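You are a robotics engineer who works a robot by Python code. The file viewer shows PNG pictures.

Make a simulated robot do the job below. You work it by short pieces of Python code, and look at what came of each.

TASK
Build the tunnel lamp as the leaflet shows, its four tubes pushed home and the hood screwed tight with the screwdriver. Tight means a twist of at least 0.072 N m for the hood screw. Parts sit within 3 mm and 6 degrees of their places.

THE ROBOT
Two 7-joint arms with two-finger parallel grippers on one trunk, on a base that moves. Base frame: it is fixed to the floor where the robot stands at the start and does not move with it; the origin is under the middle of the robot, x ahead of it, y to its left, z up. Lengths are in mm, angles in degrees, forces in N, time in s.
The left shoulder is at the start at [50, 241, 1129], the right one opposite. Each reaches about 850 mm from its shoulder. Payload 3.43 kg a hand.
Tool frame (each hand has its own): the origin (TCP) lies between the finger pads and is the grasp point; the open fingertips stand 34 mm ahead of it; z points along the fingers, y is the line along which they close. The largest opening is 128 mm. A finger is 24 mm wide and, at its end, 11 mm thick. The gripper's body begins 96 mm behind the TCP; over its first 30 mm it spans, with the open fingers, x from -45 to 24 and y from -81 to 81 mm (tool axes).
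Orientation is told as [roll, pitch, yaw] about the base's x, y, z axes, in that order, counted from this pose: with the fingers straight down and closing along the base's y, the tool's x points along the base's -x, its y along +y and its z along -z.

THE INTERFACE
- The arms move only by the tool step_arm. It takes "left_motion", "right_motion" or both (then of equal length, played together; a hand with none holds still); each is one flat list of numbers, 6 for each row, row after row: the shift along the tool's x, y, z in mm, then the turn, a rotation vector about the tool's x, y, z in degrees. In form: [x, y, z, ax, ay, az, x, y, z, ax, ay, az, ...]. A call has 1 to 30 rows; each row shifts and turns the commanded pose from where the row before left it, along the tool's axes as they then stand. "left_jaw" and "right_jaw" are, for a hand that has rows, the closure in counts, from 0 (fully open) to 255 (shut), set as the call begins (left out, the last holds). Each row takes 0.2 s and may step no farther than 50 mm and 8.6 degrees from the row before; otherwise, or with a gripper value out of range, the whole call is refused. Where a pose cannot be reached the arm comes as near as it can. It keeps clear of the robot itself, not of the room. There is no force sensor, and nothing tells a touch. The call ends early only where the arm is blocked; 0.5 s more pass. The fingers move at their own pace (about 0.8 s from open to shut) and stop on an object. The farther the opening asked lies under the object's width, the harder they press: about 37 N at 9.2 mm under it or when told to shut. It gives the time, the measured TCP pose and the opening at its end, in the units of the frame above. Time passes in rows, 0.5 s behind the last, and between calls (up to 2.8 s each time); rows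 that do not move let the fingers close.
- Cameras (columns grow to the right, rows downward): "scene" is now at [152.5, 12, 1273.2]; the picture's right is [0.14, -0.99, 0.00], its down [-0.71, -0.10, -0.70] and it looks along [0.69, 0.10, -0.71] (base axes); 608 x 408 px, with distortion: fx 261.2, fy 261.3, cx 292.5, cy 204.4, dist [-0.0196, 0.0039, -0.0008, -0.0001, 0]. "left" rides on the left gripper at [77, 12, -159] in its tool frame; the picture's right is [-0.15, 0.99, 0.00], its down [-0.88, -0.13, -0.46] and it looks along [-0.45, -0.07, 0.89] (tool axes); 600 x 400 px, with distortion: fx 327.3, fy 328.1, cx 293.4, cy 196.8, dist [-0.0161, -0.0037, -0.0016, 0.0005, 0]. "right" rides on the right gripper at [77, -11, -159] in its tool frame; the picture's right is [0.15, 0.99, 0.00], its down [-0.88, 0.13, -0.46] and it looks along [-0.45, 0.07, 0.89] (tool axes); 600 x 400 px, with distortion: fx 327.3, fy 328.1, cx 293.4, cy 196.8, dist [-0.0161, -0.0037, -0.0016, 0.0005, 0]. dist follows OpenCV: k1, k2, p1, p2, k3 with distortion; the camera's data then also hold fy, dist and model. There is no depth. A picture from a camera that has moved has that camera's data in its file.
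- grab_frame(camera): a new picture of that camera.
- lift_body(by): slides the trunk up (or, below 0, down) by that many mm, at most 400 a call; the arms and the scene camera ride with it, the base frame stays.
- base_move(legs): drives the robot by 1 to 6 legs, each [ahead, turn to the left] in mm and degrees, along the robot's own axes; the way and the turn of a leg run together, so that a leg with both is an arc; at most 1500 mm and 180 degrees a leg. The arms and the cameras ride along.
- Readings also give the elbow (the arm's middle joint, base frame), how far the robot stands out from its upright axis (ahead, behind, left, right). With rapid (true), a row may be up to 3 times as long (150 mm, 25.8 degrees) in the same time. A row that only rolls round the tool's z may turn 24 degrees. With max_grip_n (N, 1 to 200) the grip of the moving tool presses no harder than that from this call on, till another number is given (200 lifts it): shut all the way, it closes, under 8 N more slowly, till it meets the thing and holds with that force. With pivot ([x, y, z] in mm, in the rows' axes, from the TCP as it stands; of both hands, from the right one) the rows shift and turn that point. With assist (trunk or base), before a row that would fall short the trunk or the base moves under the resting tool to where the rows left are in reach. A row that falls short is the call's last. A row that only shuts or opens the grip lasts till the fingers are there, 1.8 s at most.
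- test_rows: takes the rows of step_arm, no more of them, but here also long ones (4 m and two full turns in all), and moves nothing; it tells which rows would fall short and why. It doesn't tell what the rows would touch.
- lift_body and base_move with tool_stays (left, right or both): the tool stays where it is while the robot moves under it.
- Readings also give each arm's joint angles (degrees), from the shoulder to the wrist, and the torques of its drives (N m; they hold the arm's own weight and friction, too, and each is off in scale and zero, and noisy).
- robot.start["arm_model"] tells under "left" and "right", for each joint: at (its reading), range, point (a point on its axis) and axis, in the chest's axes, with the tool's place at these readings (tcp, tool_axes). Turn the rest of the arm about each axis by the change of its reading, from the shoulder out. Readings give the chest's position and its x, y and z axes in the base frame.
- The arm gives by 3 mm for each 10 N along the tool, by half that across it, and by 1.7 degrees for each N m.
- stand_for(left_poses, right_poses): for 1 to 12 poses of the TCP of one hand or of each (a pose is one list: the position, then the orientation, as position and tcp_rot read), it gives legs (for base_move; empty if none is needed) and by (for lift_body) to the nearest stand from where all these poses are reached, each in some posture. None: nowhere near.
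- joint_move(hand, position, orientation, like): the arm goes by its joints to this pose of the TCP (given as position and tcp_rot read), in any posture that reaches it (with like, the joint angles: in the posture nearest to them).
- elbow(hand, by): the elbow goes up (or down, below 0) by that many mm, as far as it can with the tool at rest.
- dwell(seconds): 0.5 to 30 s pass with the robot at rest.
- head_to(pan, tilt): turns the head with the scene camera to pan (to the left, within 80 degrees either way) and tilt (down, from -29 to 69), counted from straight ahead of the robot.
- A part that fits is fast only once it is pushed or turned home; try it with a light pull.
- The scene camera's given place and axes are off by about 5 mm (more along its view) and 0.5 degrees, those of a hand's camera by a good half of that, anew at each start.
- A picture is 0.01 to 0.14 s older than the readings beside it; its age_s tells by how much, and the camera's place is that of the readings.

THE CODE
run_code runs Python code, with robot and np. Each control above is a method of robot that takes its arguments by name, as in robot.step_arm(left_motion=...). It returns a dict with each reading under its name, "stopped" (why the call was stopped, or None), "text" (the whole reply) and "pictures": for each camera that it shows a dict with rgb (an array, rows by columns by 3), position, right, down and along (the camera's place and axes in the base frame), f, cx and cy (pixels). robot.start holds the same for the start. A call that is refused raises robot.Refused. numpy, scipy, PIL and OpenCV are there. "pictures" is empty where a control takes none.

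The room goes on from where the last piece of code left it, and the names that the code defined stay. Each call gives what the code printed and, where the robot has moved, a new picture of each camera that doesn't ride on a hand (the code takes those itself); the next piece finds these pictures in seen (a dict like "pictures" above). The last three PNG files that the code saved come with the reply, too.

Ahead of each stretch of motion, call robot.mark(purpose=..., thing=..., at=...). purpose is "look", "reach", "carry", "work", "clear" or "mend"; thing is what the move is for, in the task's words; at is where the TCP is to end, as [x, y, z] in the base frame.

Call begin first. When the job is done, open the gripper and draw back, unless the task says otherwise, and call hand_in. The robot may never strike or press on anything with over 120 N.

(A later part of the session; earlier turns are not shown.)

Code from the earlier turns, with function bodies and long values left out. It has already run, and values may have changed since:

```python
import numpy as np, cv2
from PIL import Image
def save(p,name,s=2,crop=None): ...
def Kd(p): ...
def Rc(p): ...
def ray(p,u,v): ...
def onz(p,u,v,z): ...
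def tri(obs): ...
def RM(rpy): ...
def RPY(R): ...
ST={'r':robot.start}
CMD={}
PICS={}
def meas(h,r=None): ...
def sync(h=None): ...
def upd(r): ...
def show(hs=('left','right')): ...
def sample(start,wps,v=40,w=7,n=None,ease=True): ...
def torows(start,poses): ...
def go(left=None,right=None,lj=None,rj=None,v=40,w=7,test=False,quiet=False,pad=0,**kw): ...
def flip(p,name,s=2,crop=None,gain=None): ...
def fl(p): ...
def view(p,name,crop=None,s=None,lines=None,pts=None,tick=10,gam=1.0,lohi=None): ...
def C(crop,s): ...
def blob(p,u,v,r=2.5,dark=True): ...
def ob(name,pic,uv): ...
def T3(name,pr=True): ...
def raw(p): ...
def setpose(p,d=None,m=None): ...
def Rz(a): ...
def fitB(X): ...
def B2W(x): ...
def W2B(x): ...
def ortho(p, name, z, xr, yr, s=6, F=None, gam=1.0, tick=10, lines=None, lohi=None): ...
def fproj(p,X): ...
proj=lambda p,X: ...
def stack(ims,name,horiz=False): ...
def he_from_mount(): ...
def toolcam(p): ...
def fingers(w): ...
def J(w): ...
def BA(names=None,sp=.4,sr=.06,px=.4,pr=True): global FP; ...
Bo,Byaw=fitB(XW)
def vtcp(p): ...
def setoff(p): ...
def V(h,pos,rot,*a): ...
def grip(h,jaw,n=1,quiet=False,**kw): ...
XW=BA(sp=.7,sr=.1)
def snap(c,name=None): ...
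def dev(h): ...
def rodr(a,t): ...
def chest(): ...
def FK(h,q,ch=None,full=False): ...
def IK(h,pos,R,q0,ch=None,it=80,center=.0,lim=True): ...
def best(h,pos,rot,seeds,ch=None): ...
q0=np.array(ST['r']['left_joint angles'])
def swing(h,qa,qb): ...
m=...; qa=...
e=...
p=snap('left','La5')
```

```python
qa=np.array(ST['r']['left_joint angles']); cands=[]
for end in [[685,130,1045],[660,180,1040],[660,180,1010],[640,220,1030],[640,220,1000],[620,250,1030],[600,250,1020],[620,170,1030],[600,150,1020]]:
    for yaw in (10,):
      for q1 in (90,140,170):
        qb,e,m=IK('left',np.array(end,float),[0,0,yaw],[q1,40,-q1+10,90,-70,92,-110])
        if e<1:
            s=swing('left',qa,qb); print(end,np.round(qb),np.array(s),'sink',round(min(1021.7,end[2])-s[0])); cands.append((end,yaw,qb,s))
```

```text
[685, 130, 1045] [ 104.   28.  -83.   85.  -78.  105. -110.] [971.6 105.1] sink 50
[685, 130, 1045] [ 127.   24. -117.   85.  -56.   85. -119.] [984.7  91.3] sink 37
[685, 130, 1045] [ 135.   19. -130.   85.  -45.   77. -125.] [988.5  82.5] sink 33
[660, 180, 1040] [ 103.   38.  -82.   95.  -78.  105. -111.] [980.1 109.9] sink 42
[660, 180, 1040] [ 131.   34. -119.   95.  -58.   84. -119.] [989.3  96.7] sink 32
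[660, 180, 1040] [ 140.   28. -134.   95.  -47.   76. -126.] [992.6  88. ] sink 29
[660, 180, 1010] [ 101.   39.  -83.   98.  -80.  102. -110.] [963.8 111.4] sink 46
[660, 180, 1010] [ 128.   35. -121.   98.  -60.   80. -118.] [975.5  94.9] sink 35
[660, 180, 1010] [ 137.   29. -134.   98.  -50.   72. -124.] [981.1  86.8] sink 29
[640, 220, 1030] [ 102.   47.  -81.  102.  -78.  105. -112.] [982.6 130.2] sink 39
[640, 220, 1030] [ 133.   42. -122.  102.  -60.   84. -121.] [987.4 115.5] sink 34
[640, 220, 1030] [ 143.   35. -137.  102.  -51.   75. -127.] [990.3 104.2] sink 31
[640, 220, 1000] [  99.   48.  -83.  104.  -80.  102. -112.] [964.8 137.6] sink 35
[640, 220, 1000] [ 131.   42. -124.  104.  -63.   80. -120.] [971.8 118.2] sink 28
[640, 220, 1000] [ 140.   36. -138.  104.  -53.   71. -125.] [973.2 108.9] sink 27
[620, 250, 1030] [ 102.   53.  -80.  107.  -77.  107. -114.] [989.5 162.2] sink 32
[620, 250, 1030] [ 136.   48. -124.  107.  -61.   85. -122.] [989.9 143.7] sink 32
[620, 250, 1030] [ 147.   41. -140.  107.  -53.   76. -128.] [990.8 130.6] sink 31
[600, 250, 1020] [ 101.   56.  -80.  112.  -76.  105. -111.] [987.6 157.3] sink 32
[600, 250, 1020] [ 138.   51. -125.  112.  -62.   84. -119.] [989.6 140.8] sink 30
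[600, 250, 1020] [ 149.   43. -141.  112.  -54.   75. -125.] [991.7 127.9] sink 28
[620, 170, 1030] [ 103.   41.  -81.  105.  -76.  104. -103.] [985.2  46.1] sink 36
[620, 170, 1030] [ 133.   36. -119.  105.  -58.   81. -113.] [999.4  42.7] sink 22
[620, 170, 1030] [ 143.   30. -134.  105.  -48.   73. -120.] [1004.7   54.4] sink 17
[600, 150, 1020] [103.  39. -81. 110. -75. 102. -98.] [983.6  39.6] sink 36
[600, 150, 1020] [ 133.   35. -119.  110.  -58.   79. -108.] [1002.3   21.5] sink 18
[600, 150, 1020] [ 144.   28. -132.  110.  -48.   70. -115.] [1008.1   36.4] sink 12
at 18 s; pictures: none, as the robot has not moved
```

```python
order=sorted(cands,key=lambda c:(min(1021.7,c[0][2])-c[3][0])+c[3][1]*.2+abs(c[2][0]-125)*.3)
for end,yaw,qb,s in order[:8]:
    try:
        r=upd(robot.joint_move(hand='left',position=[float(x) for x in end],orientation=[0,0,yaw],like=[float(x) for x in qb]))
        CMD['left']=(np.array(end,float),RM([0,0,yaw])); print(end); show(['left']); break
    except robot.Refused as e: print(end,np.round(qb),e)
p=snap('left','La6'); setoff(p); view(p,'a.png')
```

```text
[600, 150, 1020] [ 133.   35. -119.  110.  -58.   79. -108.] it found no way there; nothing moved
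[600, 150, 1020] [ 144.   28. -132.  110.  -48.   70. -115.] it found no way there; nothing moved
[620, 170, 1030] [ 133.   36. -119.  105.  -58.   81. -113.] it found no way there; nothing moved
[620, 170, 1030] [ 143.   30. -134.  105.  -48.   73. -120.] it found no way there; nothing moved
[660, 180, 1010] [ 137.   29. -134.   98.  -50.   72. -124.] it found no way there; nothing moved
[600, 150, 1020] [103.  39. -81. 110. -75. 102. -98.] it found no way there; nothing moved
[660, 180, 1040] [ 140.   28. -134.   95.  -47.   76. -126.] it found no way there; nothing moved
[620, 170, 1030] [ 103.   41.  -81.  105.  -76.  104. -103.] it found no way there; nothing moved
vis [ 590.2  248.6 1021.7] [-0.69, 0.15, 55.96] cmd-vis [-0.2 -1.6  3.3] [0.51, 0.49, 0.04]
a.png crop (0, 0) scale 2.333
at 18 s; pictures: scene, a.png
```

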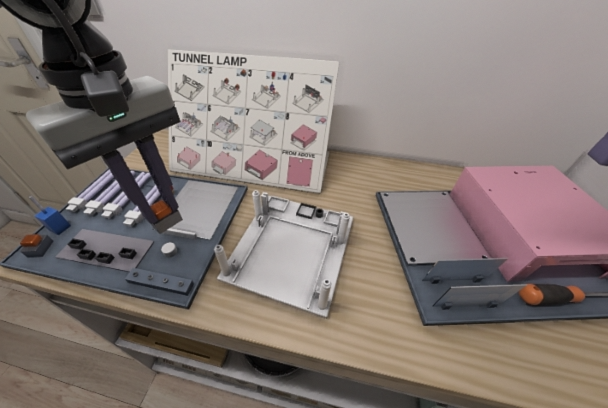

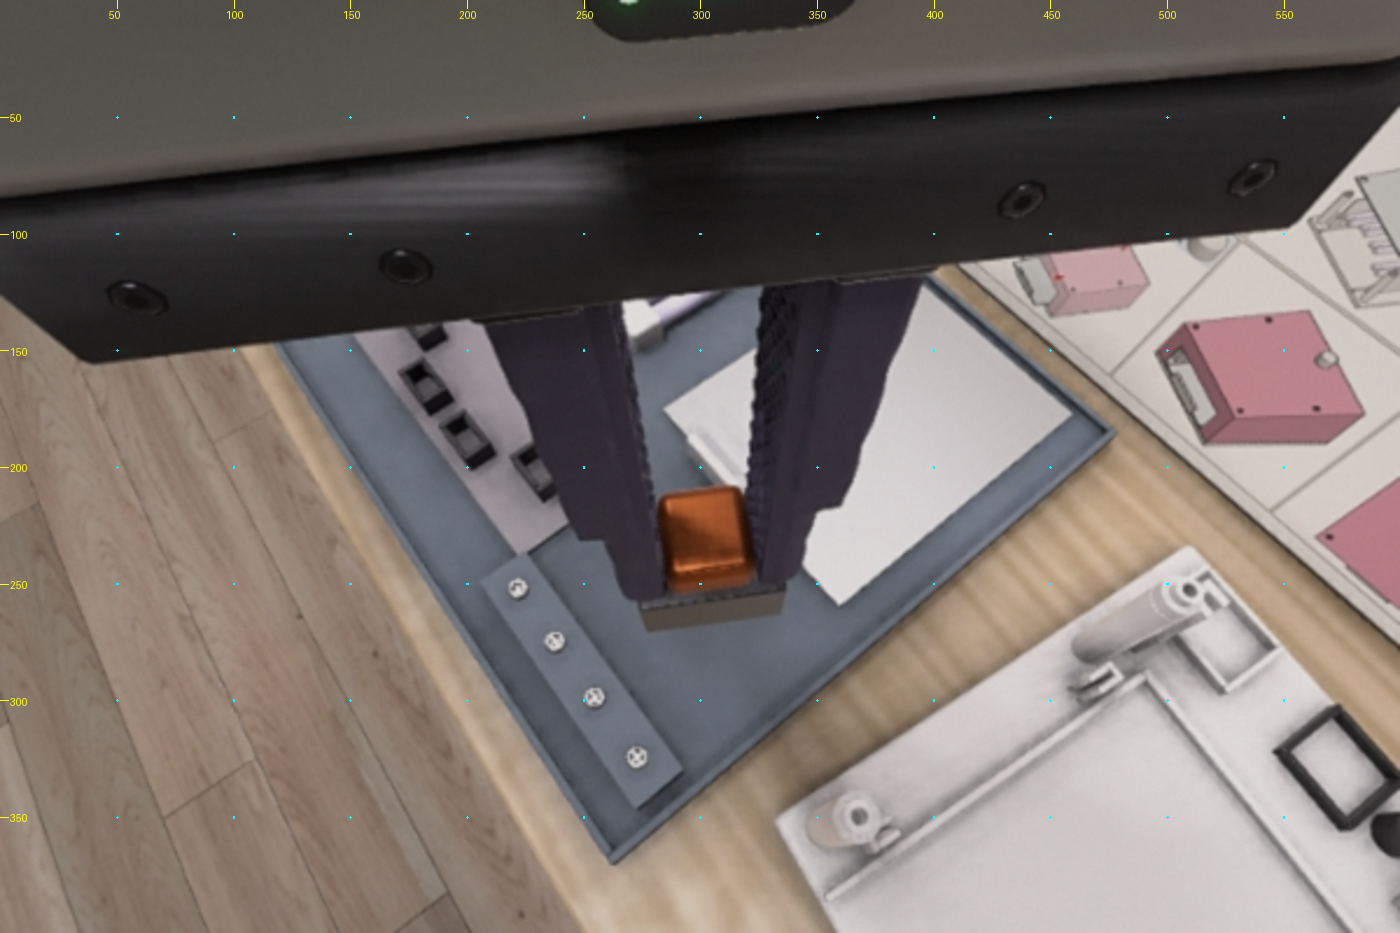

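```python
def swing2(h,qa,qb):
    F=[FK(h,qa+(qb-qa)*s,full=True) for s in np.linspace(0,1,13)]; ps=np.array([f[0] for f in F]); d=ps[-1]-ps[0]; L_=np.linalg.norm(d); d/=L_
    tt=np.clip((ps-ps[0])@d,0,L_)
    return ps[:,2].min(),np.linalg.norm(ps-ps[0]-np.outer(tt,d),axis=1).max(),max(np.degrees(np.arccos(-f[1][2,2])) for f in F),min(f[2][5][2] for f in F)
cands=[]
for end in [[600,150,1020],[560,200,1000],[560,300,1020],[600,350,1020],[560,430,1020],[560,520,1020],[640,120,1100],[560,250,1100]]:
    for q1 in (20,60,100,140,168):
        qb,e,m=IK('left',np.array(end,float),[0,0,40],[q1,50,-q1+10,100,-70,92,-90])
        if e<1 and qb[1]<90:
            s=swing2('left',qa,qb); print(end,np.round(qb),np.array(s)); cands.append((end,40,qb,s))
```

```text
code27:5: RuntimeWarning: invalid value encountered in arccos
  return ps[:,2].min(),np.linalg.norm(ps-ps[0]-np.outer(tt,d),axis=1).max(),max(np.degrees(np.arccos(-f[1][2,2])) for f in F),min(f[2][5][2] for f in F)
[600, 150, 1020] [ 96.  38. -74. 110. -78. 107. -66.] [ 979.4  144.    27.1 1189.5]
[600, 150, 1020] [ 95.  38. -72. 110. -79. 108. -66.] [ 978.4  144.7   26.8 1189.1]
[600, 150, 1020] [109.  40. -90. 110. -72.  97. -69.] [ 987.8  136.1   31.3 1189.7]
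[600, 150, 1020] [ 133.   35. -119.  110.  -57.   79.  -78.] [1002.4  120.3   42.3 1179.3]
[600, 150, 1020] [ 144.   29. -132.  110.  -48.   70.  -85.] [1007.8  109.5   49.1 1171.5]
[560, 200, 1000] [ 94.  51. -73. 122. -77. 106. -67.] [ 978.1  139.7   21.1 1198.4]
[560, 200, 1000] [ 93.  51. -72. 122. -77. 106. -67.] [ 977.7  139.9   20.8 1198.3]
[560, 200, 1000] [109.  52. -90. 122. -72.  97. -69.] [ 983.3  135.9   24.9 1197.4]
[560, 200, 1000] [ 137.   47. -123.  122.  -62.   78.  -77.] [ 994.3  121.3   35.7 1186.8]
[560, 200, 1000] [ 149.   39. -138.  122.  -54.   69.  -84.] [ 991.   111.2   42.8 1177.9]
[560, 300, 1020] [ 90.  66. -65. 120. -77. 112. -84.] [ 999.   107.2   12.9 1229.4]
[560, 300, 1020] [ 87.  66. -61. 120. -77. 114. -84.] [ 999.2  106.9   12.3 1230. ]
[560, 300, 1020] [111.  68. -88. 120. -73. 104. -86.] [ 997.   107.7   16.9 1223.8]
[560, 300, 1020] [ 144.   63. -128.  120.  -65.   90.  -92.] [ 991.8  100.    26.2 1203.8]
[560, 300, 1020] [ 158.   56. -147.  120.  -59.   81.  -97.] [ 990.8   85.8   33.2 1188.2]
[600, 350, 1020] [ 87.  67. -62. 108. -83. 114. -98.] [ 997.1  102.6   11.1 1228.8]
[600, 350, 1020] [ 88.  67. -64. 108. -83. 113. -98.] [ 996.8  102.6   11.3 1228.4]
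[600, 350, 1020] [109.  69. -89. 108. -77. 105. -99.] [ 990.9  100.7   15.7 1218.9]
[600, 350, 1020] [ 142.   64. -130.  108.  -68.   92. -103.] [ 978.8   87.1   25.  1192.6]
[600, 350, 1020] [ 154.   58. -147.  108.  -62.   84. -107.] [ 973.    74.2   31.2 1176.8]
[560, 430, 1020] [  84.   82.  -59.  109.  -82.  114. -111.] [1012.8   48.8    6.7 1248. ]
[560, 430, 1020] [  80.   81.  -55.  109.  -83.  114. -111.] [1014.    47.8    6.6 1249.3]
[560, 430, 1020] [ 110.   83.  -88.  109.  -80.  110. -112.] [1004.1   55.2    8.8 1238.1]
[560, 430, 1020] [ 151.   80. -134.  109.  -76.  103. -113.] [ 986.1   54.3   16.7 1213.6]
[560, 430, 1020] [ 162.   78. -147.  109.  -74.  100. -114.] [ 981.2   47.8   19.5 1203.6]
[560, 520, 1020] [  80.   86.  -57.   96.  -88.  114. -130.] [1018.    58.1    9.5 1253.8]
[560, 520, 1020] [  75.   86.  -51.   96.  -88.  114. -130.] [1019.5   57.7    9.5 1255.3]
[560, 520, 1020] [ 110.   87.  -88.   96.  -86.  112. -130.] [1008.2   59.7    9.5 1243. ]
[560, 520, 1020] [ 154.   85. -135.   96.  -84.  109. -130.] [ 985.1   59.8   13.4 1215.4]
[560, 520, 1020] [ 165.   84. -147.   96.  -82.  107. -130.] [ 978.6   58.4   15.5 1207.4]
[640, 120, 1100] [105.  27. -72.  90. -75. 114. -72.] [1007.1  159.6   34.5 1201.8]
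[640, 120, 1100] [107.  28. -75.  90. -74. 112. -72.] [1008.8  157.8   35.2 1201.7]
[640, 120, 1100] [115.  29. -87.  90. -67. 105. -75.] [1014.5  150.1   38.5 1200. ]
[640, 120, 1100] [ 135.   25. -114.   90.  -50.   89.  -85.] [1022.3  133.    48.1 1187.3]
[640, 120, 1100] [ 145.   20. -129.   90.  -39.   82.  -92.] [1022.3  122.2   54.1 1172.7]
[560, 250, 1100] [129.  56. -97. 112. -60. 105. -81.] [1022.3  141.    28.  1247.8]
[560, 250, 1100] [125.  56. -92. 112. -61. 107. -80.] [1022.3  141.6   27.1 1250. ]
[560, 250, 1100] [118.  56. -84. 112. -63. 110. -78.] [1022.3  142.1   25.5 1253.5]
[560, 250, 1100] [ 148.   52. -121.  112.  -53.   95.  -88.] [1022.3  132.9   34.4 1233.6]
[560, 250, 1100] [ 162.   45. -139.  112.  -45.   86.  -96.] [1022.3  122.8   40.9 1216.7]
at 18 s; pictures: none, as the robot has not moved
```

```python
tries=[([600,150,1020],[100,39,-78,110,-76,104,-67]),([560,200,1000],[98,51,-78,122,-76,104,-67]),([560,300,1020],[100,67,-76,120,-75,108,-85]),([600,350,1020],[98,68,-76,108,-80,109,-98]),([560,430,1020],[100,83,-78,109,-80,111,-112])]
for end,qb in tries:
    try:
        r=upd(robot.joint_move(hand='left',position=[float(x) for x in end],orientation=[0,0,40],like=[float(x) for x in qb]))
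        CMD['left']=(np.array(end,float),RM([0,0,40])); print(end); show(['left']); break
    except robot.Refused as e: print(end,np.round(qb),e)
```

```text
[600, 150, 1020] [100  39 -78 110 -76 104 -67] it found no way there; nothing moved
[560, 200, 1000] [ 98  51 -78 122 -76 104 -67] it found no way there; nothing moved
[560, 300, 1020] [100  67 -76 120 -75 108 -85] it found no way there; nothing moved
[600, 350, 1020] [ 98  68 -76 108 -80 109 -98] it found no way there; nothing moved
[560, 430, 1020]
left pos [ 561.2  429.9 1020.2] rot [ 0.   0.1 39.9] w 23.6 | meas-cmd [ 1.2 -0.1  0.2] [-0.1  0.1 -0.1] 
   q [95.1, 82.3, -71.6, 109.3, -81.0, 111.9, -111.3] tau [6.56, -0.98, 6.61, -1.15, -0.05, 0.14, 0.09]
t 22.8 stopped None chest [198.3, 0.1, 1130.0]
at 23 s; pictures: scene
```

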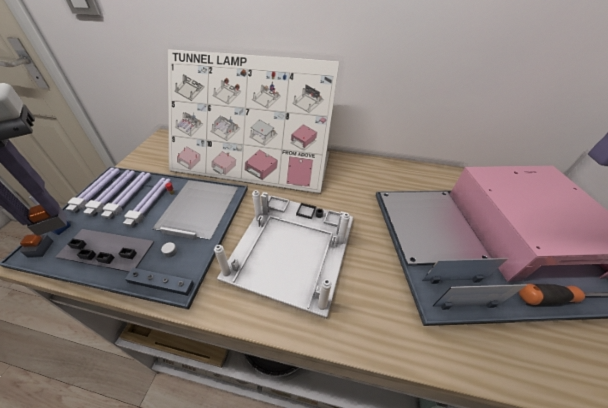

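```python
p=snap('left','La6'); setoff(p); view(p,'a.png')
W=dict(left=[(B2W([0,20,1000]),[0,0,Byaw])])
go(**W,test=True); go(**W)
p=snap('left','La7'); setoff(p); view(p,'b.png',gam=1.5)
```

```text
vis [ 560.   429.5 1019.4] [0.01, 0.07, 39.89] cmd-vis [-0.   0.5  0.6] [0.04, -0.06, 0.11]
a.png crop (0, 0) scale 2.333
11 every row is in reach
left pos [640.6  83.3 998.8] rot [ -0.2   0.2 -11.8] w 23.6 | meas-cmd [ 2.1 -1.6 -1.2] [-0.2  0.2  0. ] 
   q [98.2, 25.6, -81.0, 96.8, -80.8, 101.4, -119.2] tau [12.67, 0.53, 7.01, -0.58, -0.04, -0.04, 0.11]
t 25.5 stopped None chest [200.0, -0.3, 1128.0]
vis [640.1  84.1 999.7] [-0.27, -0.05, -11.75] cmd-vis [-1.7  0.8  0.3] [0.27, -0.0, -0.08]
b.png crop (0, 0) scale 2.333
at 25 s; pictures: scene, a.png, b.png
```

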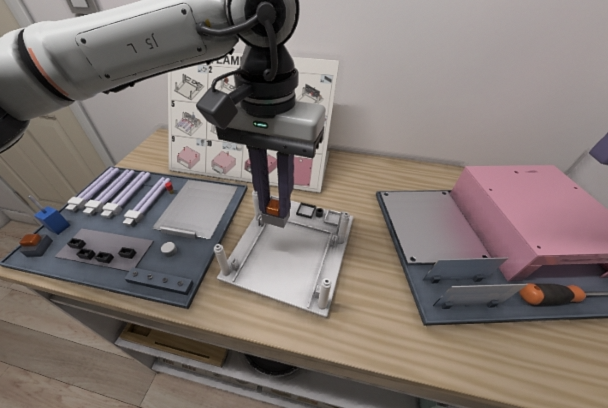

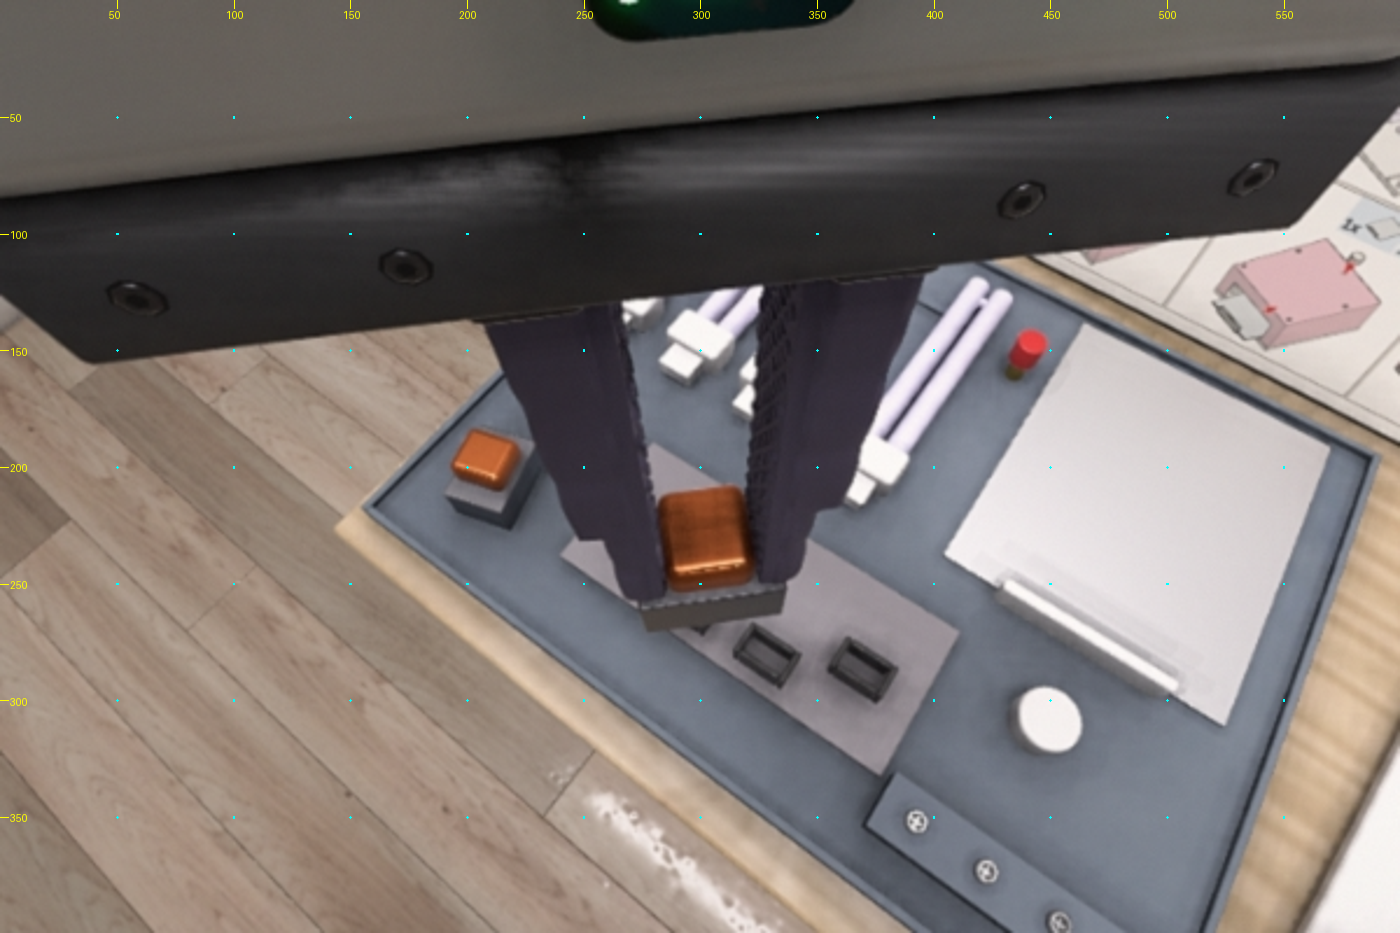

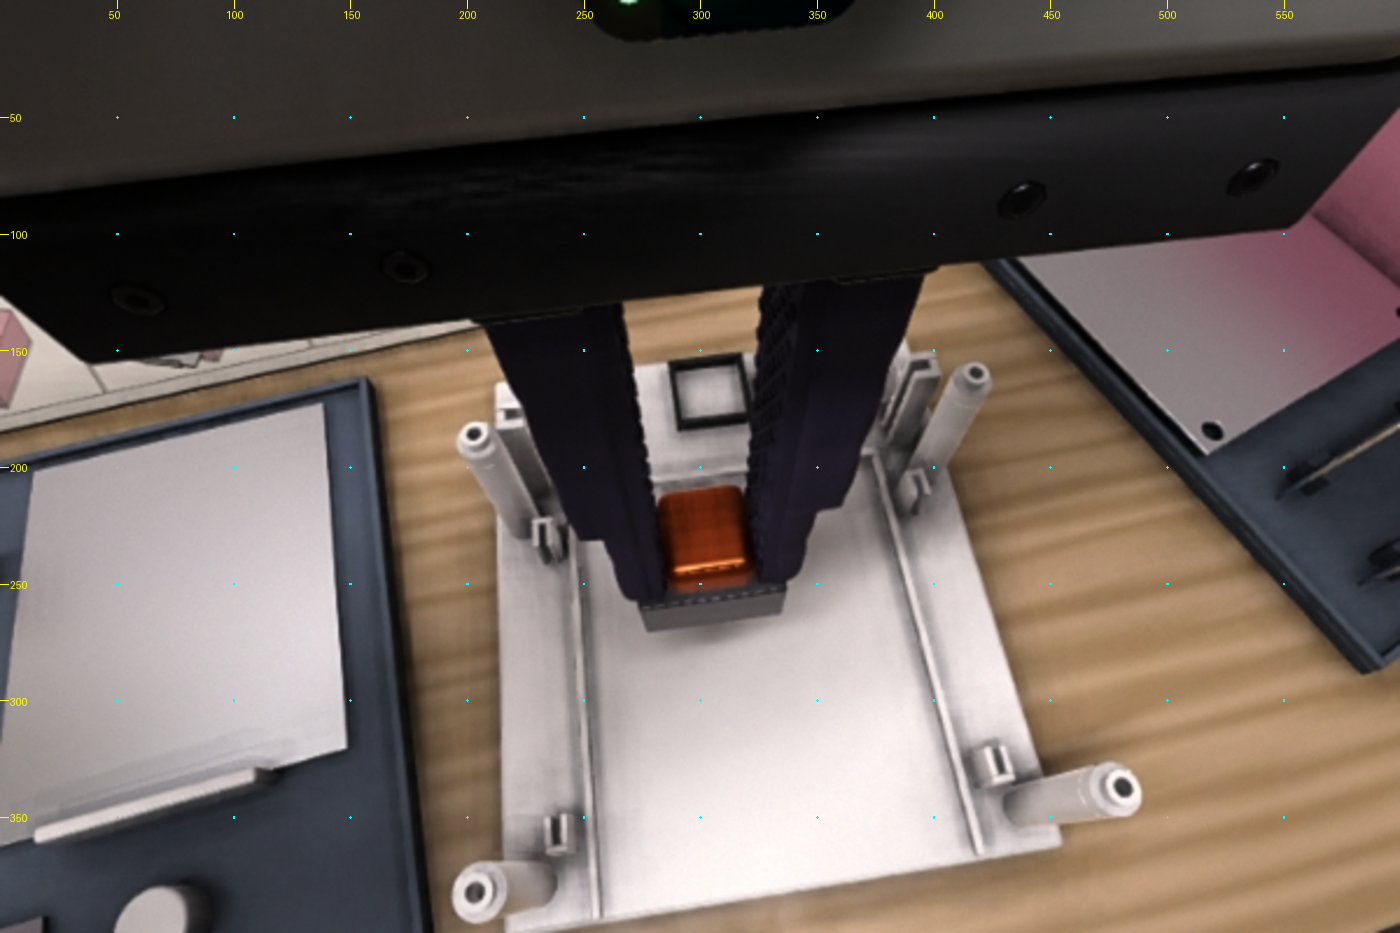

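```python
def autohole(k,n,dia=5,X=None,add=True):
    p=PICS[k]; X=XW[n] if X is None else X; uv=proj(p,X)[0]; r=dia/2*p['f']/np.linalg.norm(X-p['position'])
    b=blob(p,*uv,r=r*1.35+.5)
    if add: ob(n,k,b)
    return np.round(np.array(b)-uv,1)
for n in ['pFL','pFR','pBL','pBR']: print(n,autohole('La7',n))
print(autohole('La7','mFL',9),autohole('La5','pFL'),autohole('La5','pBL'))
ca=C((0,0),1400/600)
for n,uv in [('trFR',(347,748)),('trBR',(324,404)),('trBL',(33,472))]: ob(n,'La7',ca(*uv))
for n,uv in [('trFR',(1225,725)),('trBR',(1330,449)),('trBL',(1083,323)),('knob',(1050,718)),('s1',(917,821)),('s2',(987,871)),('wBR',(959,632)),('red',(1031,342))]: ob(n,'La6',ca(*uv))
for n,uv in [('trFR',(839,605)),('trBR',(1073,413)),('s1',(518,588)),('s2',(555,641)),('s3',(594,697)),('s4',(637,757))]: ob(n,'La5',ca(*uv))
XW=BA(sp=.4,sr=.06); Bo,Byaw=fitB(XW)
setoff('La7')
tg=B2W([127.5,-70,917])
W=dict(left=[V('left',B2W([115,-62,990]),[0,0,Byaw]),V('left',tg,[0,0,Byaw],25)])
go(**W,test=True); go(**W)
p=snap('left','La8'); setoff(p); view(p,'a.png',(130,130,480,380),gam=1.5)
```

```text
pFL [-2.2 -0.4]
pFR [-1.8 -0.3]
pBL [-1.6 -0.4]
pBR [-1.5 -0.9]
[-0.9 -0.7] [0.3 0.3] [0.5 0.3]
scene [-3.38, -0.04, -3.48, 0.43, 0.62, 0.2] [1.05, 1.33, 1.02, 0.15, 0.11, 0.09]
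left [2.61, -1.85, 0.35, -0.01, -0.17, -0.12] [0.43, 0.62, 0.98, 0.1, 0.07, 0.06]
right [0.2, 0.03, 2.88, 0.27, 0.03, 0.01] [0.66, 0.76, 1.0, 0.13, 0.11, 0.06]
cost 59.2 192 FP [ 1.3 34.  11.7] HE [  75.2    8.5 -159.2] [  76.1  -11.7 -155.7]
{'L1': [-0.35, 0.07, 0.08, -0.0, 0.05, 0.04], 'La1': [-0.17, -0.12, 0.13, 0.02, 0.05, 0.03], 'La3': [0.17, 0.04, -0.08, 0.0, -0.03, -0.01], 'La5': [-0.0, 0.19, -0.21, 0.01, 0.04, 0.01], 'La6': [0.25, -0.01, 0.21, -0.01, -0.07, -0.02], 'La7': [-0.17, -0.31, -0.25, -0.03, 0.02, -0.03], 'R1': [-0.09, -0.05, -0.03, -0.02, 0.02, -0.01], 'R2b': [0.39, 0.17, 0.12, 0.05, -0.06, -0.06], 'S2': [-0.02, 0.03, 0.02, -0.01, -0.01, -0.01]}
B [634.6  65.5 924.5] -11.76 143.52555287525456 183.83035103601352
vis [639.9  83.3 999.3] [-0.3, -0.04, -11.78] cmd-vis [-1.4  1.7  0.7] [0.3, -0.02, -0.05]
9 every row is in reach
left pos [746.6 -26.5 915.1] rot [  0.2   0.  -11.8] w 23.6 | meas-cmd [ 2.8  0.9 -2.6] [-0.1 -0.   0. ] 
   q [91.7, -2.9, -88.0, 52.2, -89.9, 92.7, -136.7] tau [14.49, 0.34, 5.54, 0.12, -0.03, 0.06, 0.05]
t 27.7 stopped None chest [200.0, -0.4, 1128.1]
vis [745.1 -27.2 915.4] [0.25, -0.01, -11.85] cmd-vis [-1.3 -0.2  2.2] [0.06, 0.03, 0.04]
a.png crop (130, 130) scale 4.0
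at 28 s; pictures: scene, a.png
```

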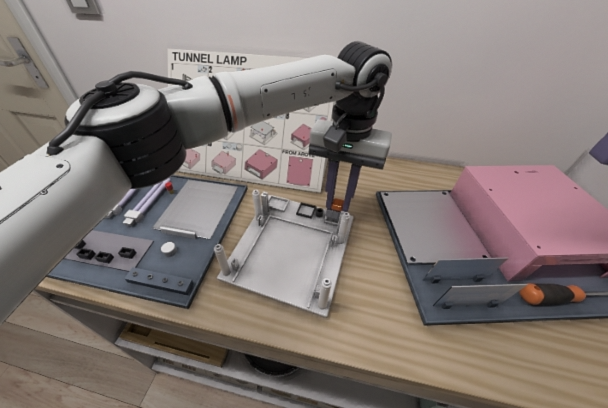

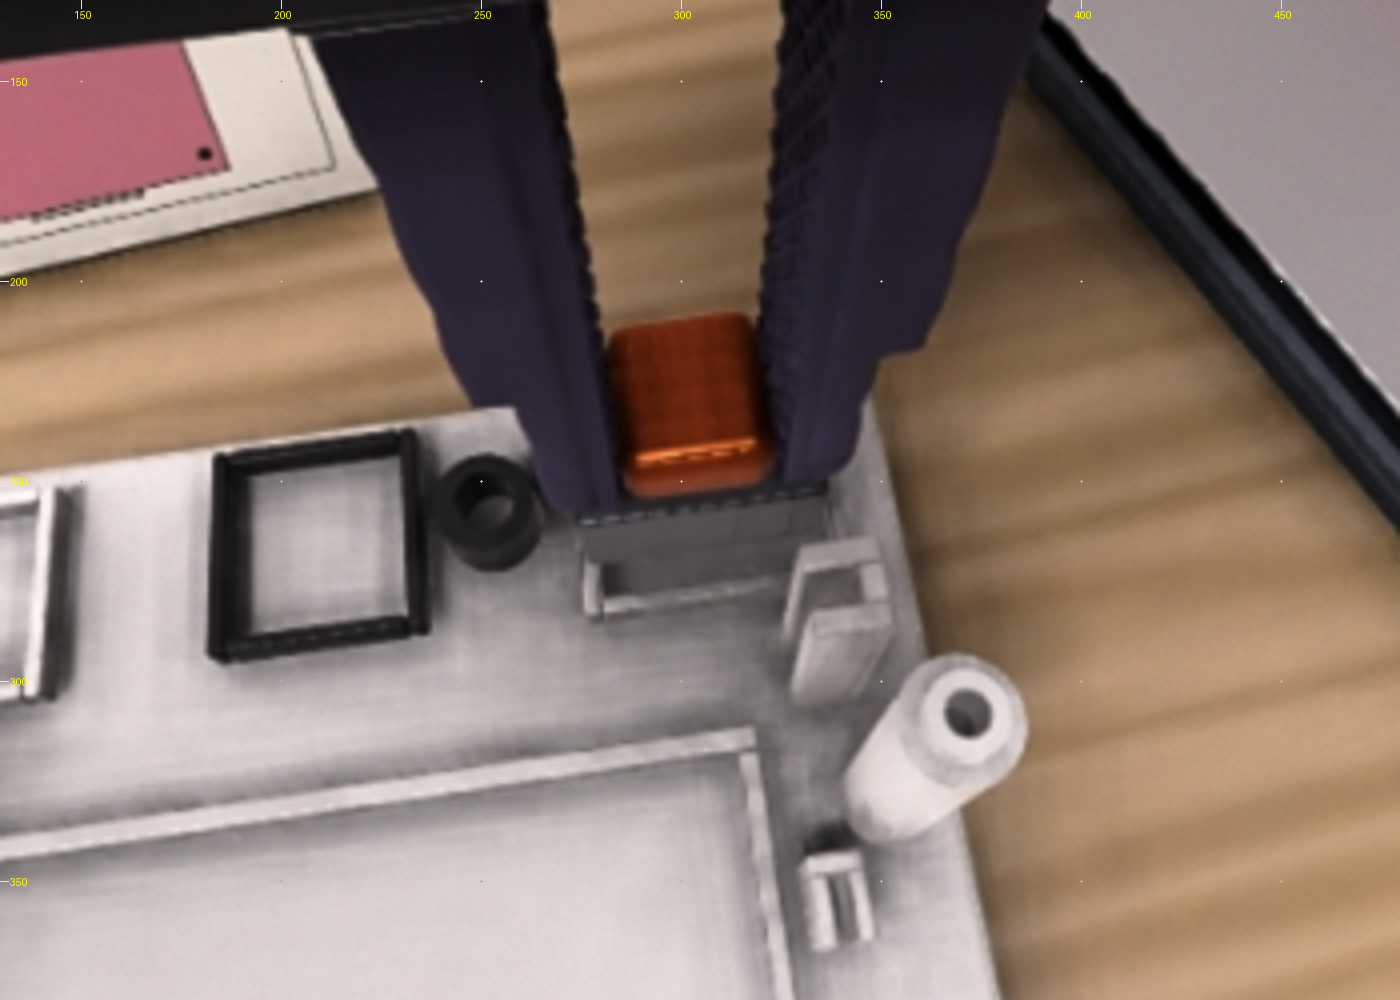

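```python
print(autohole('La8','pBR'))
XW=BA(pr=False); Bo,Byaw=fitB(XW); setoff('La8')
def pix2(k,cb,pts,z,F=W2B): 
    p=PICS[k] if isinstance(k,str) else k
    return np.array([F(onz(p,*cb(*uv),z)) for uv in pts])
stack([ortho('La8',None,846.5,(85,160),(-105,55),9,B2W,1.4),ortho('La5',None,846.5,(100,160),(-55,105),9,B2W,1.8)],'a.png')
view('La8','b.png',(230,200,360,310),gam=.8)
def tpix(k,cb,pts,z): return pix2(toolcam(k),cb,pts,z,lambda x:x)
```

```text
[-0.6  1.3]
B [634.6  65.6 924.5] -11.77 143.42778922653434 183.74525134065243
vis [745.3 -27.4 915.5] [0.24, -0.01, -11.85] cmd-vis [-1.5 -0.   2.1] [0.07, 0.04, 0.04]
b.png crop (230, 200) scale 9.091
at 28 s; pictures: a.png, b.png
```

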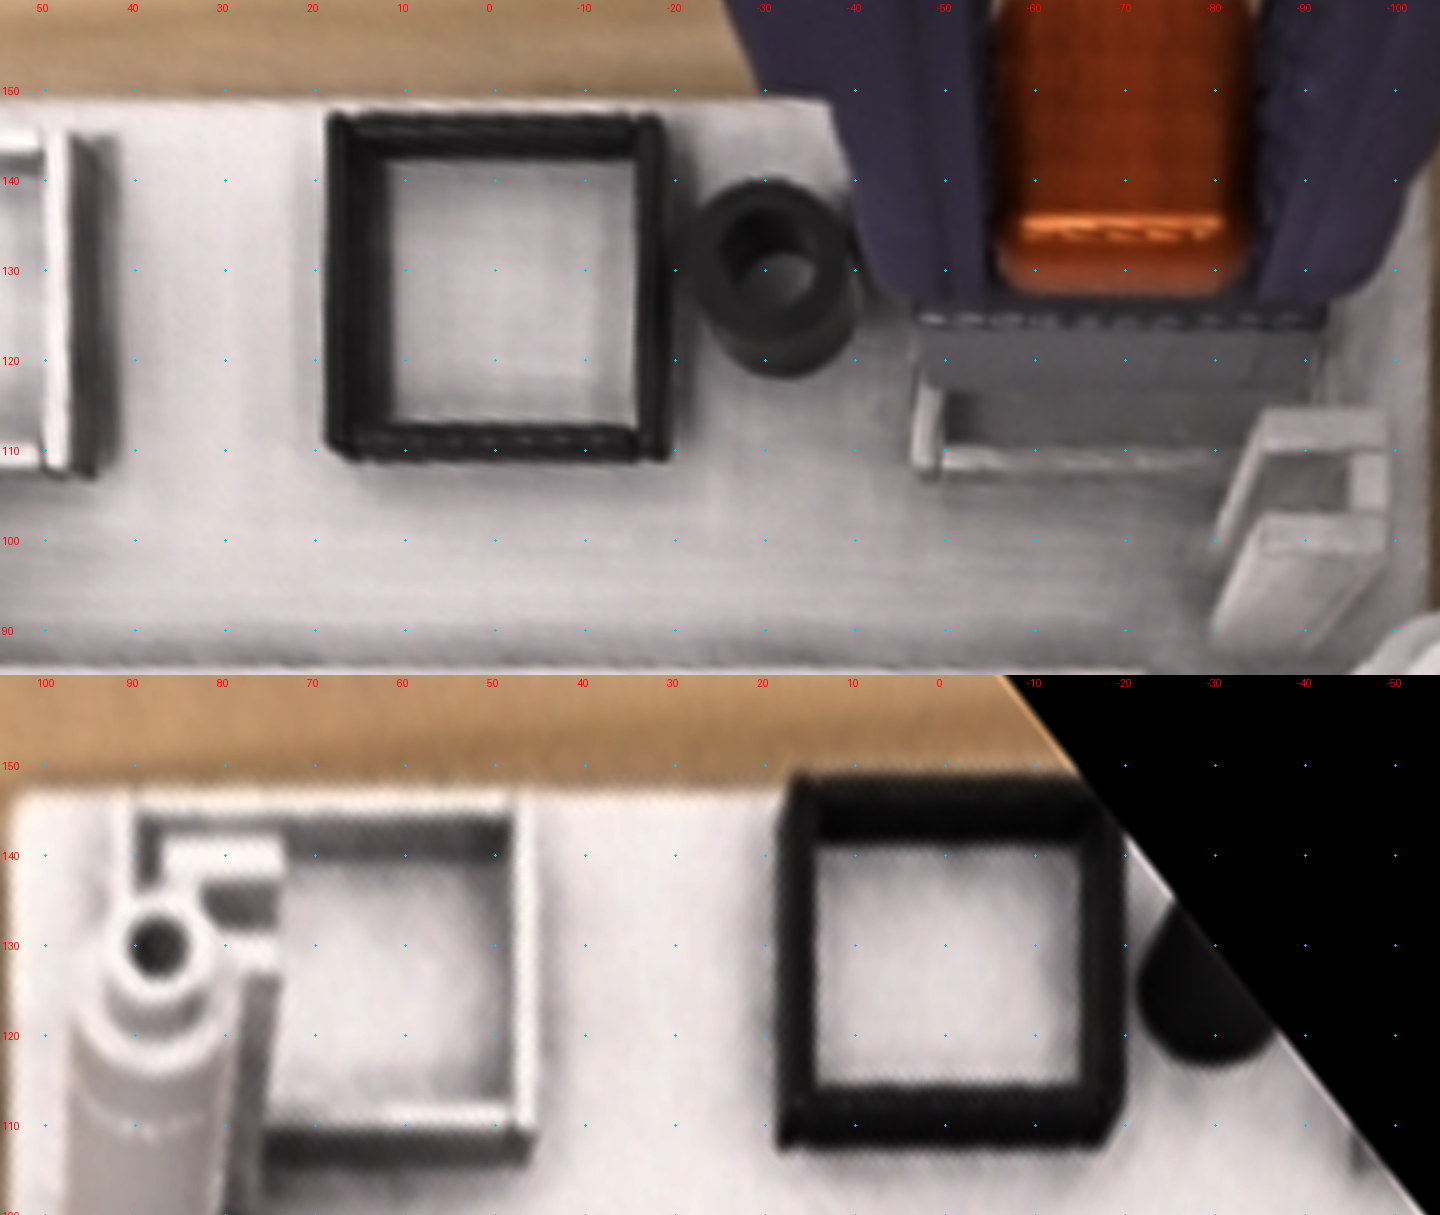

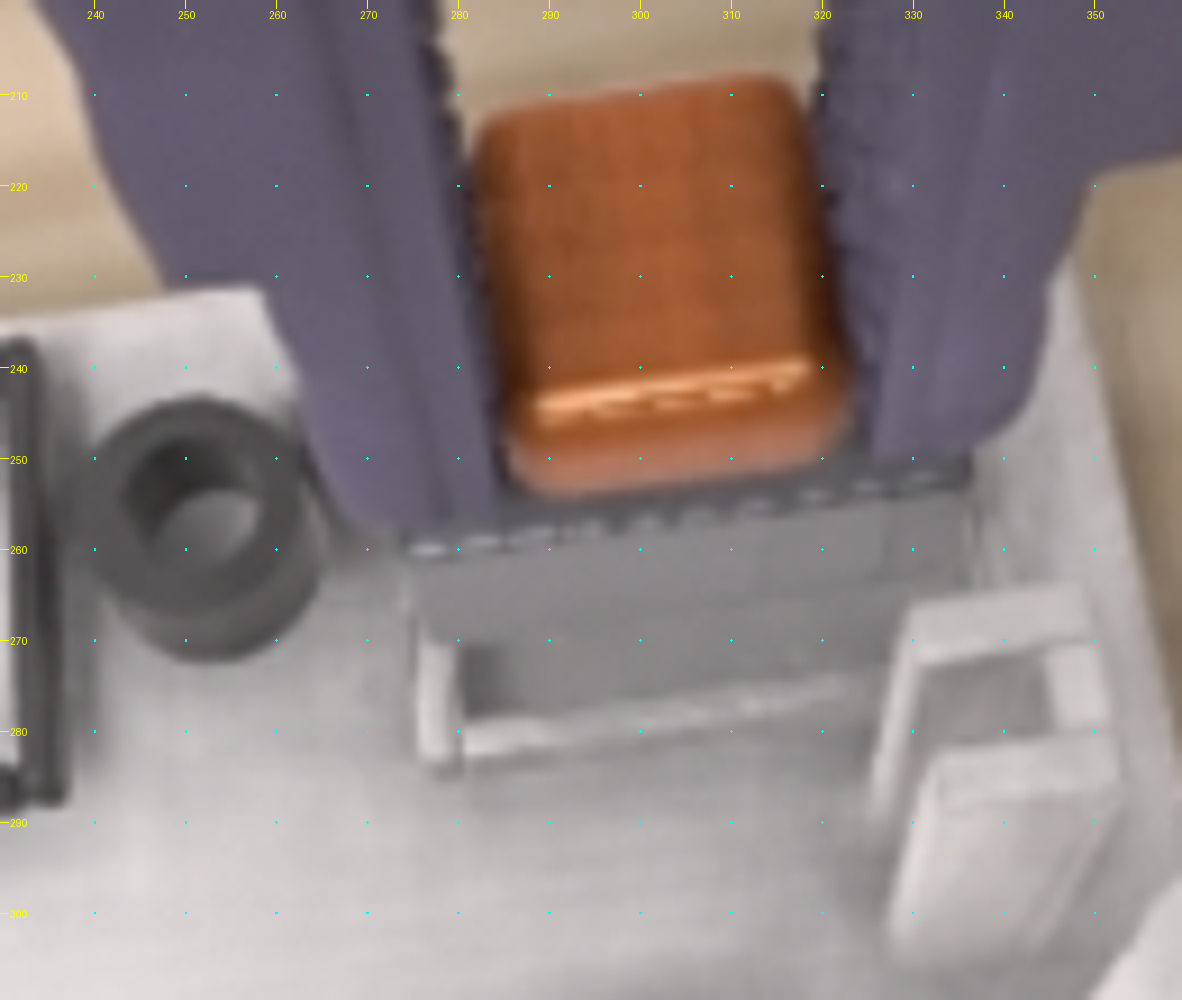

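```python
cb=C((230,200),9.091)
q=tpix('La8',cb,[(403,556),(972,484)],36.2); print(q)
cx_=q[:,0].mean()-14.4; cy_=q[:,1].mean(); print('choke centre in tool',cx_,cy_)
def tcp_for(Xw,Rt,xt): return np.array(Xw)-Rt@np.array(xt)
Rt=RM([0,0,Byaw]); tg=tcp_for(B2W([126.9,-70,849]),Rt,[cx_,cy_,56]); print(tg)
go(left=[V('left',tg,Rt)],v=8)
p=snap('left','La9'); setoff(p); t,R=vtcp(p); print('choke bottom centre in B',W2B(t+R@[cx_,cy_,56]))
view(p,'a.png',(200,190,400,340),gam=1.)
```

```text
[[ 13.4  19.7  36.2]
 [ 14.  -19.3  36.2]]
choke centre in tool -0.707419948949978 0.22784965109896582
[743.8 -28.9 905. ]
left pos [741.5 -29.7 906.4] rot [  0.1  -0.1 -11.8] w 23.6 | meas-cmd [-0.8 -0.8 -0.7] [ 0.  -0.2 -0.1] 
   q [91.0, -2.7, -88.4, 53.4, -90.3, 91.9, -135.9] tau [13.26, 1.09, 5.26, 0.36, 0.0, 0.1, 0.03]
t 28.4 stopped None chest [199.8, -0.4, 1128.1]
vis [742.4 -29.7 908.3] [0.04, -0.1, -11.73] cmd-vis [-0.1  0.8 -1.2] [0.05, 0.14, 0.01]
choke bottom centre in B [125.8 -71.1 852.3]
a.png crop (200, 190) scale 6.667
at 28 s; pictures: scene, a.png
```

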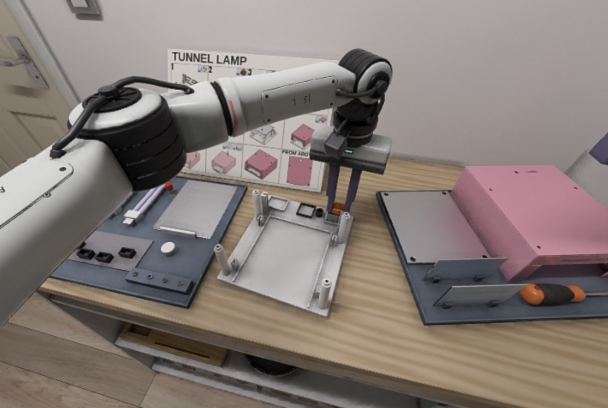

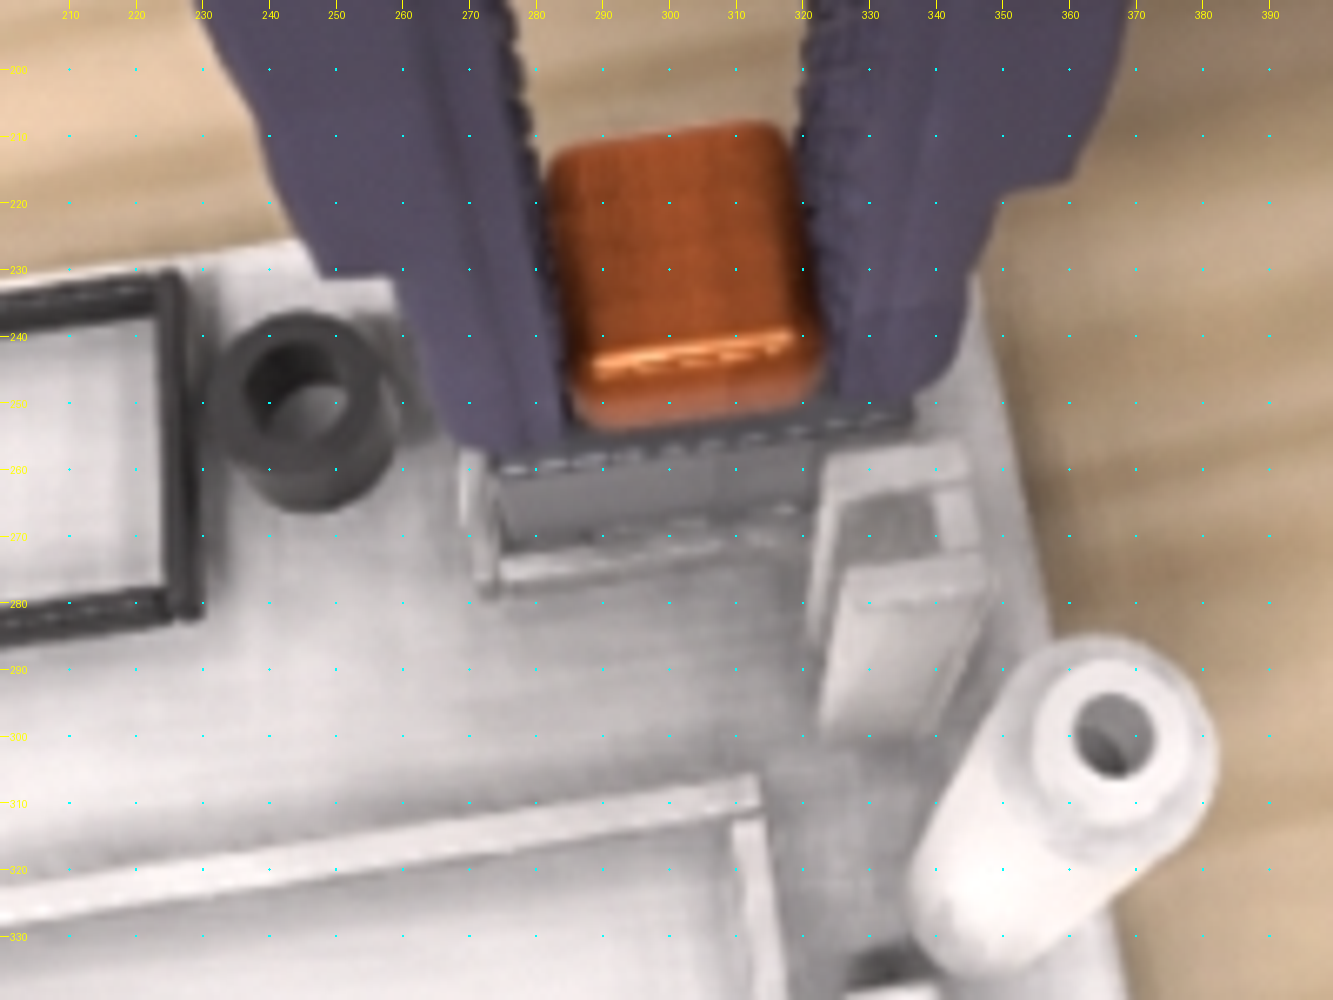

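```python
print(autohole('La9','pBR',add=False))
p=snap('left','La9b'); setoff(p); print(autohole('La9b','pBR',add=False)); t,R=vtcp(p); print('choke bottom centre in B',W2B(t+R@[cx_,cy_,56]))
r=robot.grab_frame(camera='left'); print({k:v for k,v in r.items() if k!='pictures'})
```

```text
[-0.1 -0.3]
vis [742.4 -29.7 908.3] [0.04, -0.1, -11.73] cmd-vis [-0.1  0.8 -1.2] [0.05, 0.14, 0.01]
[-0.1 -0.4]
choke bottom centre in B [125.8 -71.1 852.3]
{'stopped': None, 'text': 'taken', 'taken': ''}
at 28 s; pictures: none, as the robot has not moved
```

```python
tg=tcp_for(B2W([126.9,-70,839]),Rt,[cx_,cy_,56])
go(left=[V('left',tg+[0,0,9],Rt),V('left',tg,Rt)],v=4)
p=snap('left','La10'); setoff(p); t,R=vtcp(p); print('choke bottom centre in B',W2B(t+R@[cx_,cy_,56]),autohole('La10','pBR',add=False))
view(p,'a.png',(200,190,400,340),gam=1.)
```

```text
left pos [742.7 -27.9 900.2] rot [  0.   -0.2 -11.8] w 23.6 | meas-cmd [-1.   0.1  6.4] [-0.1 -0.3 -0. ] 
   q [90.1, -2.7, -88.7, 53.0, -90.7, 91.1, -136.1] tau [8.79, -1.01, 2.83, 0.0, 0.0, -0.52, 0.03]
t 29.6 stopped None chest [198.5, 0.9, 1128.8]
vis [742.1 -28.  899.7] [0.1, -0.19, -11.82] cmd-vis [ 1.6 -0.1 -5.9] [-0.01, 0.35, 0.07]
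choke bottom centre in B [125.2 -69.4 843.7] [-1.9  0.9]
a.png crop (200, 190) scale 6.667
at 30 s; pictures: scene, a.png
```

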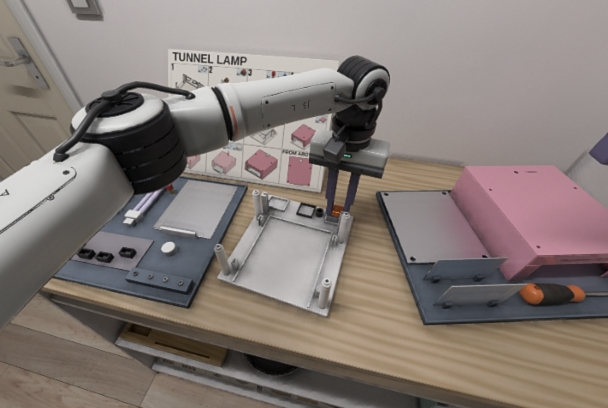

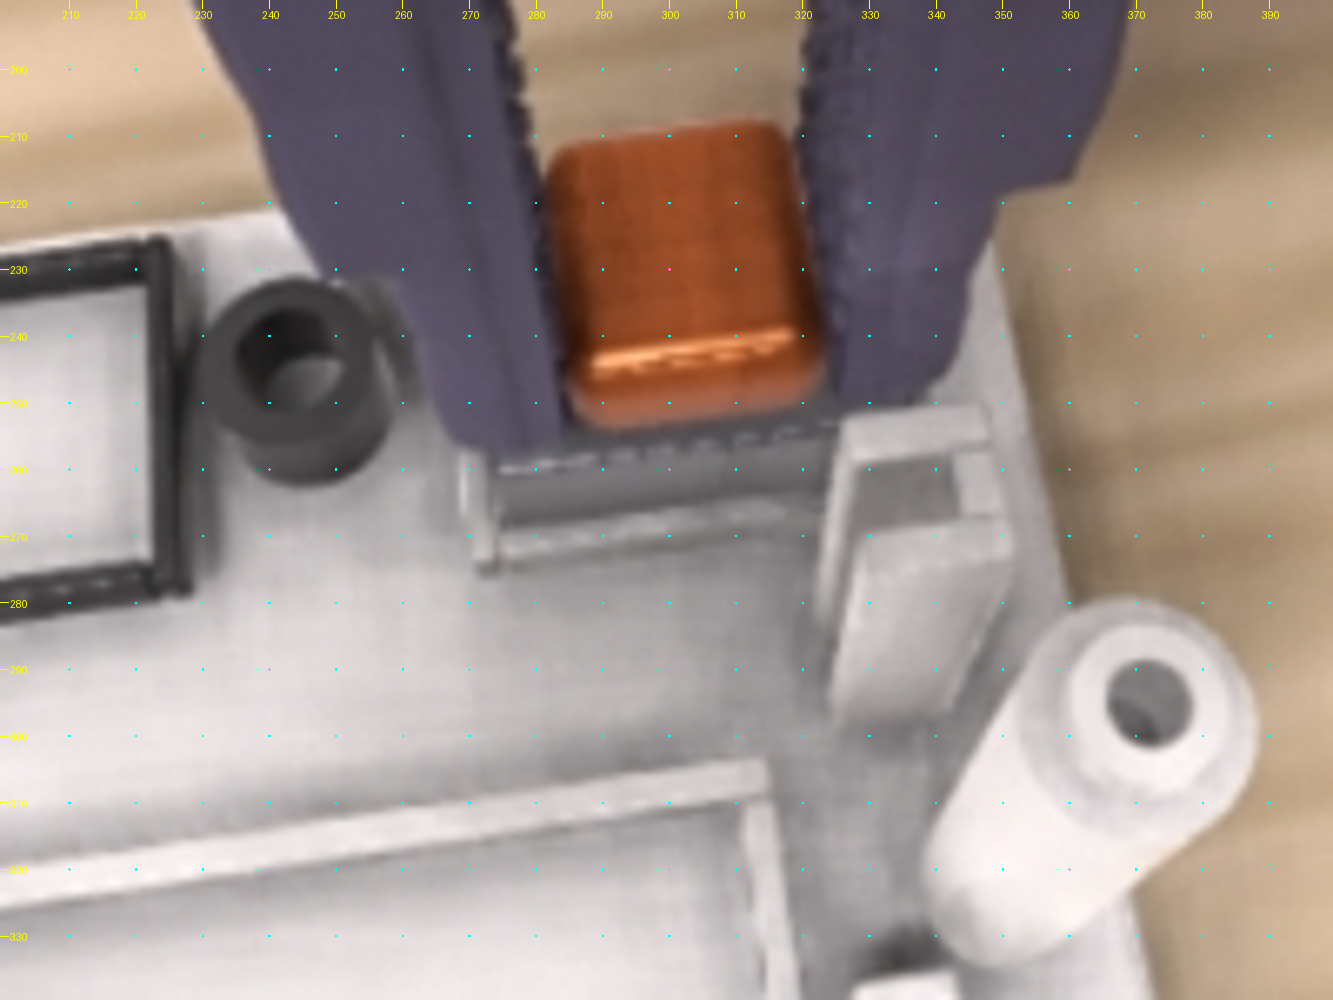

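```python
ims=[ortho(k,None,841,(100,158),(-45,28),8,B2W,1.2) for k in ['La8','La5','La7','R2b']]
stack([stack_ for stack_ in ims[:2]],'t1.png',True); stack(ims[2:],'t2.png',True); stack([Image.open('t1.png'),Image.open('t2.png')],'a.png')
ims=[ortho(k,None,841,(-95,-40),(-112,-50),8,B2W,1.6) for k in ['La7','R1','S2','R2b']]
stack([stack_ for stack_ in ims[:2]],'t1.png',True); stack(ims[2:],'t2.png',True); stack([Image.open('t1.png'),Image.open('t2.png')],'b.png')
import os; os.remove('t1.png'); os.remove('t2.png')
p=snap('scene','S3'); view(p,'c.png',(295,180,365,250))
```

```text
c.png crop (295, 180) scale 14.286
at 30 s; pictures: a.png, b.png, c.png
```

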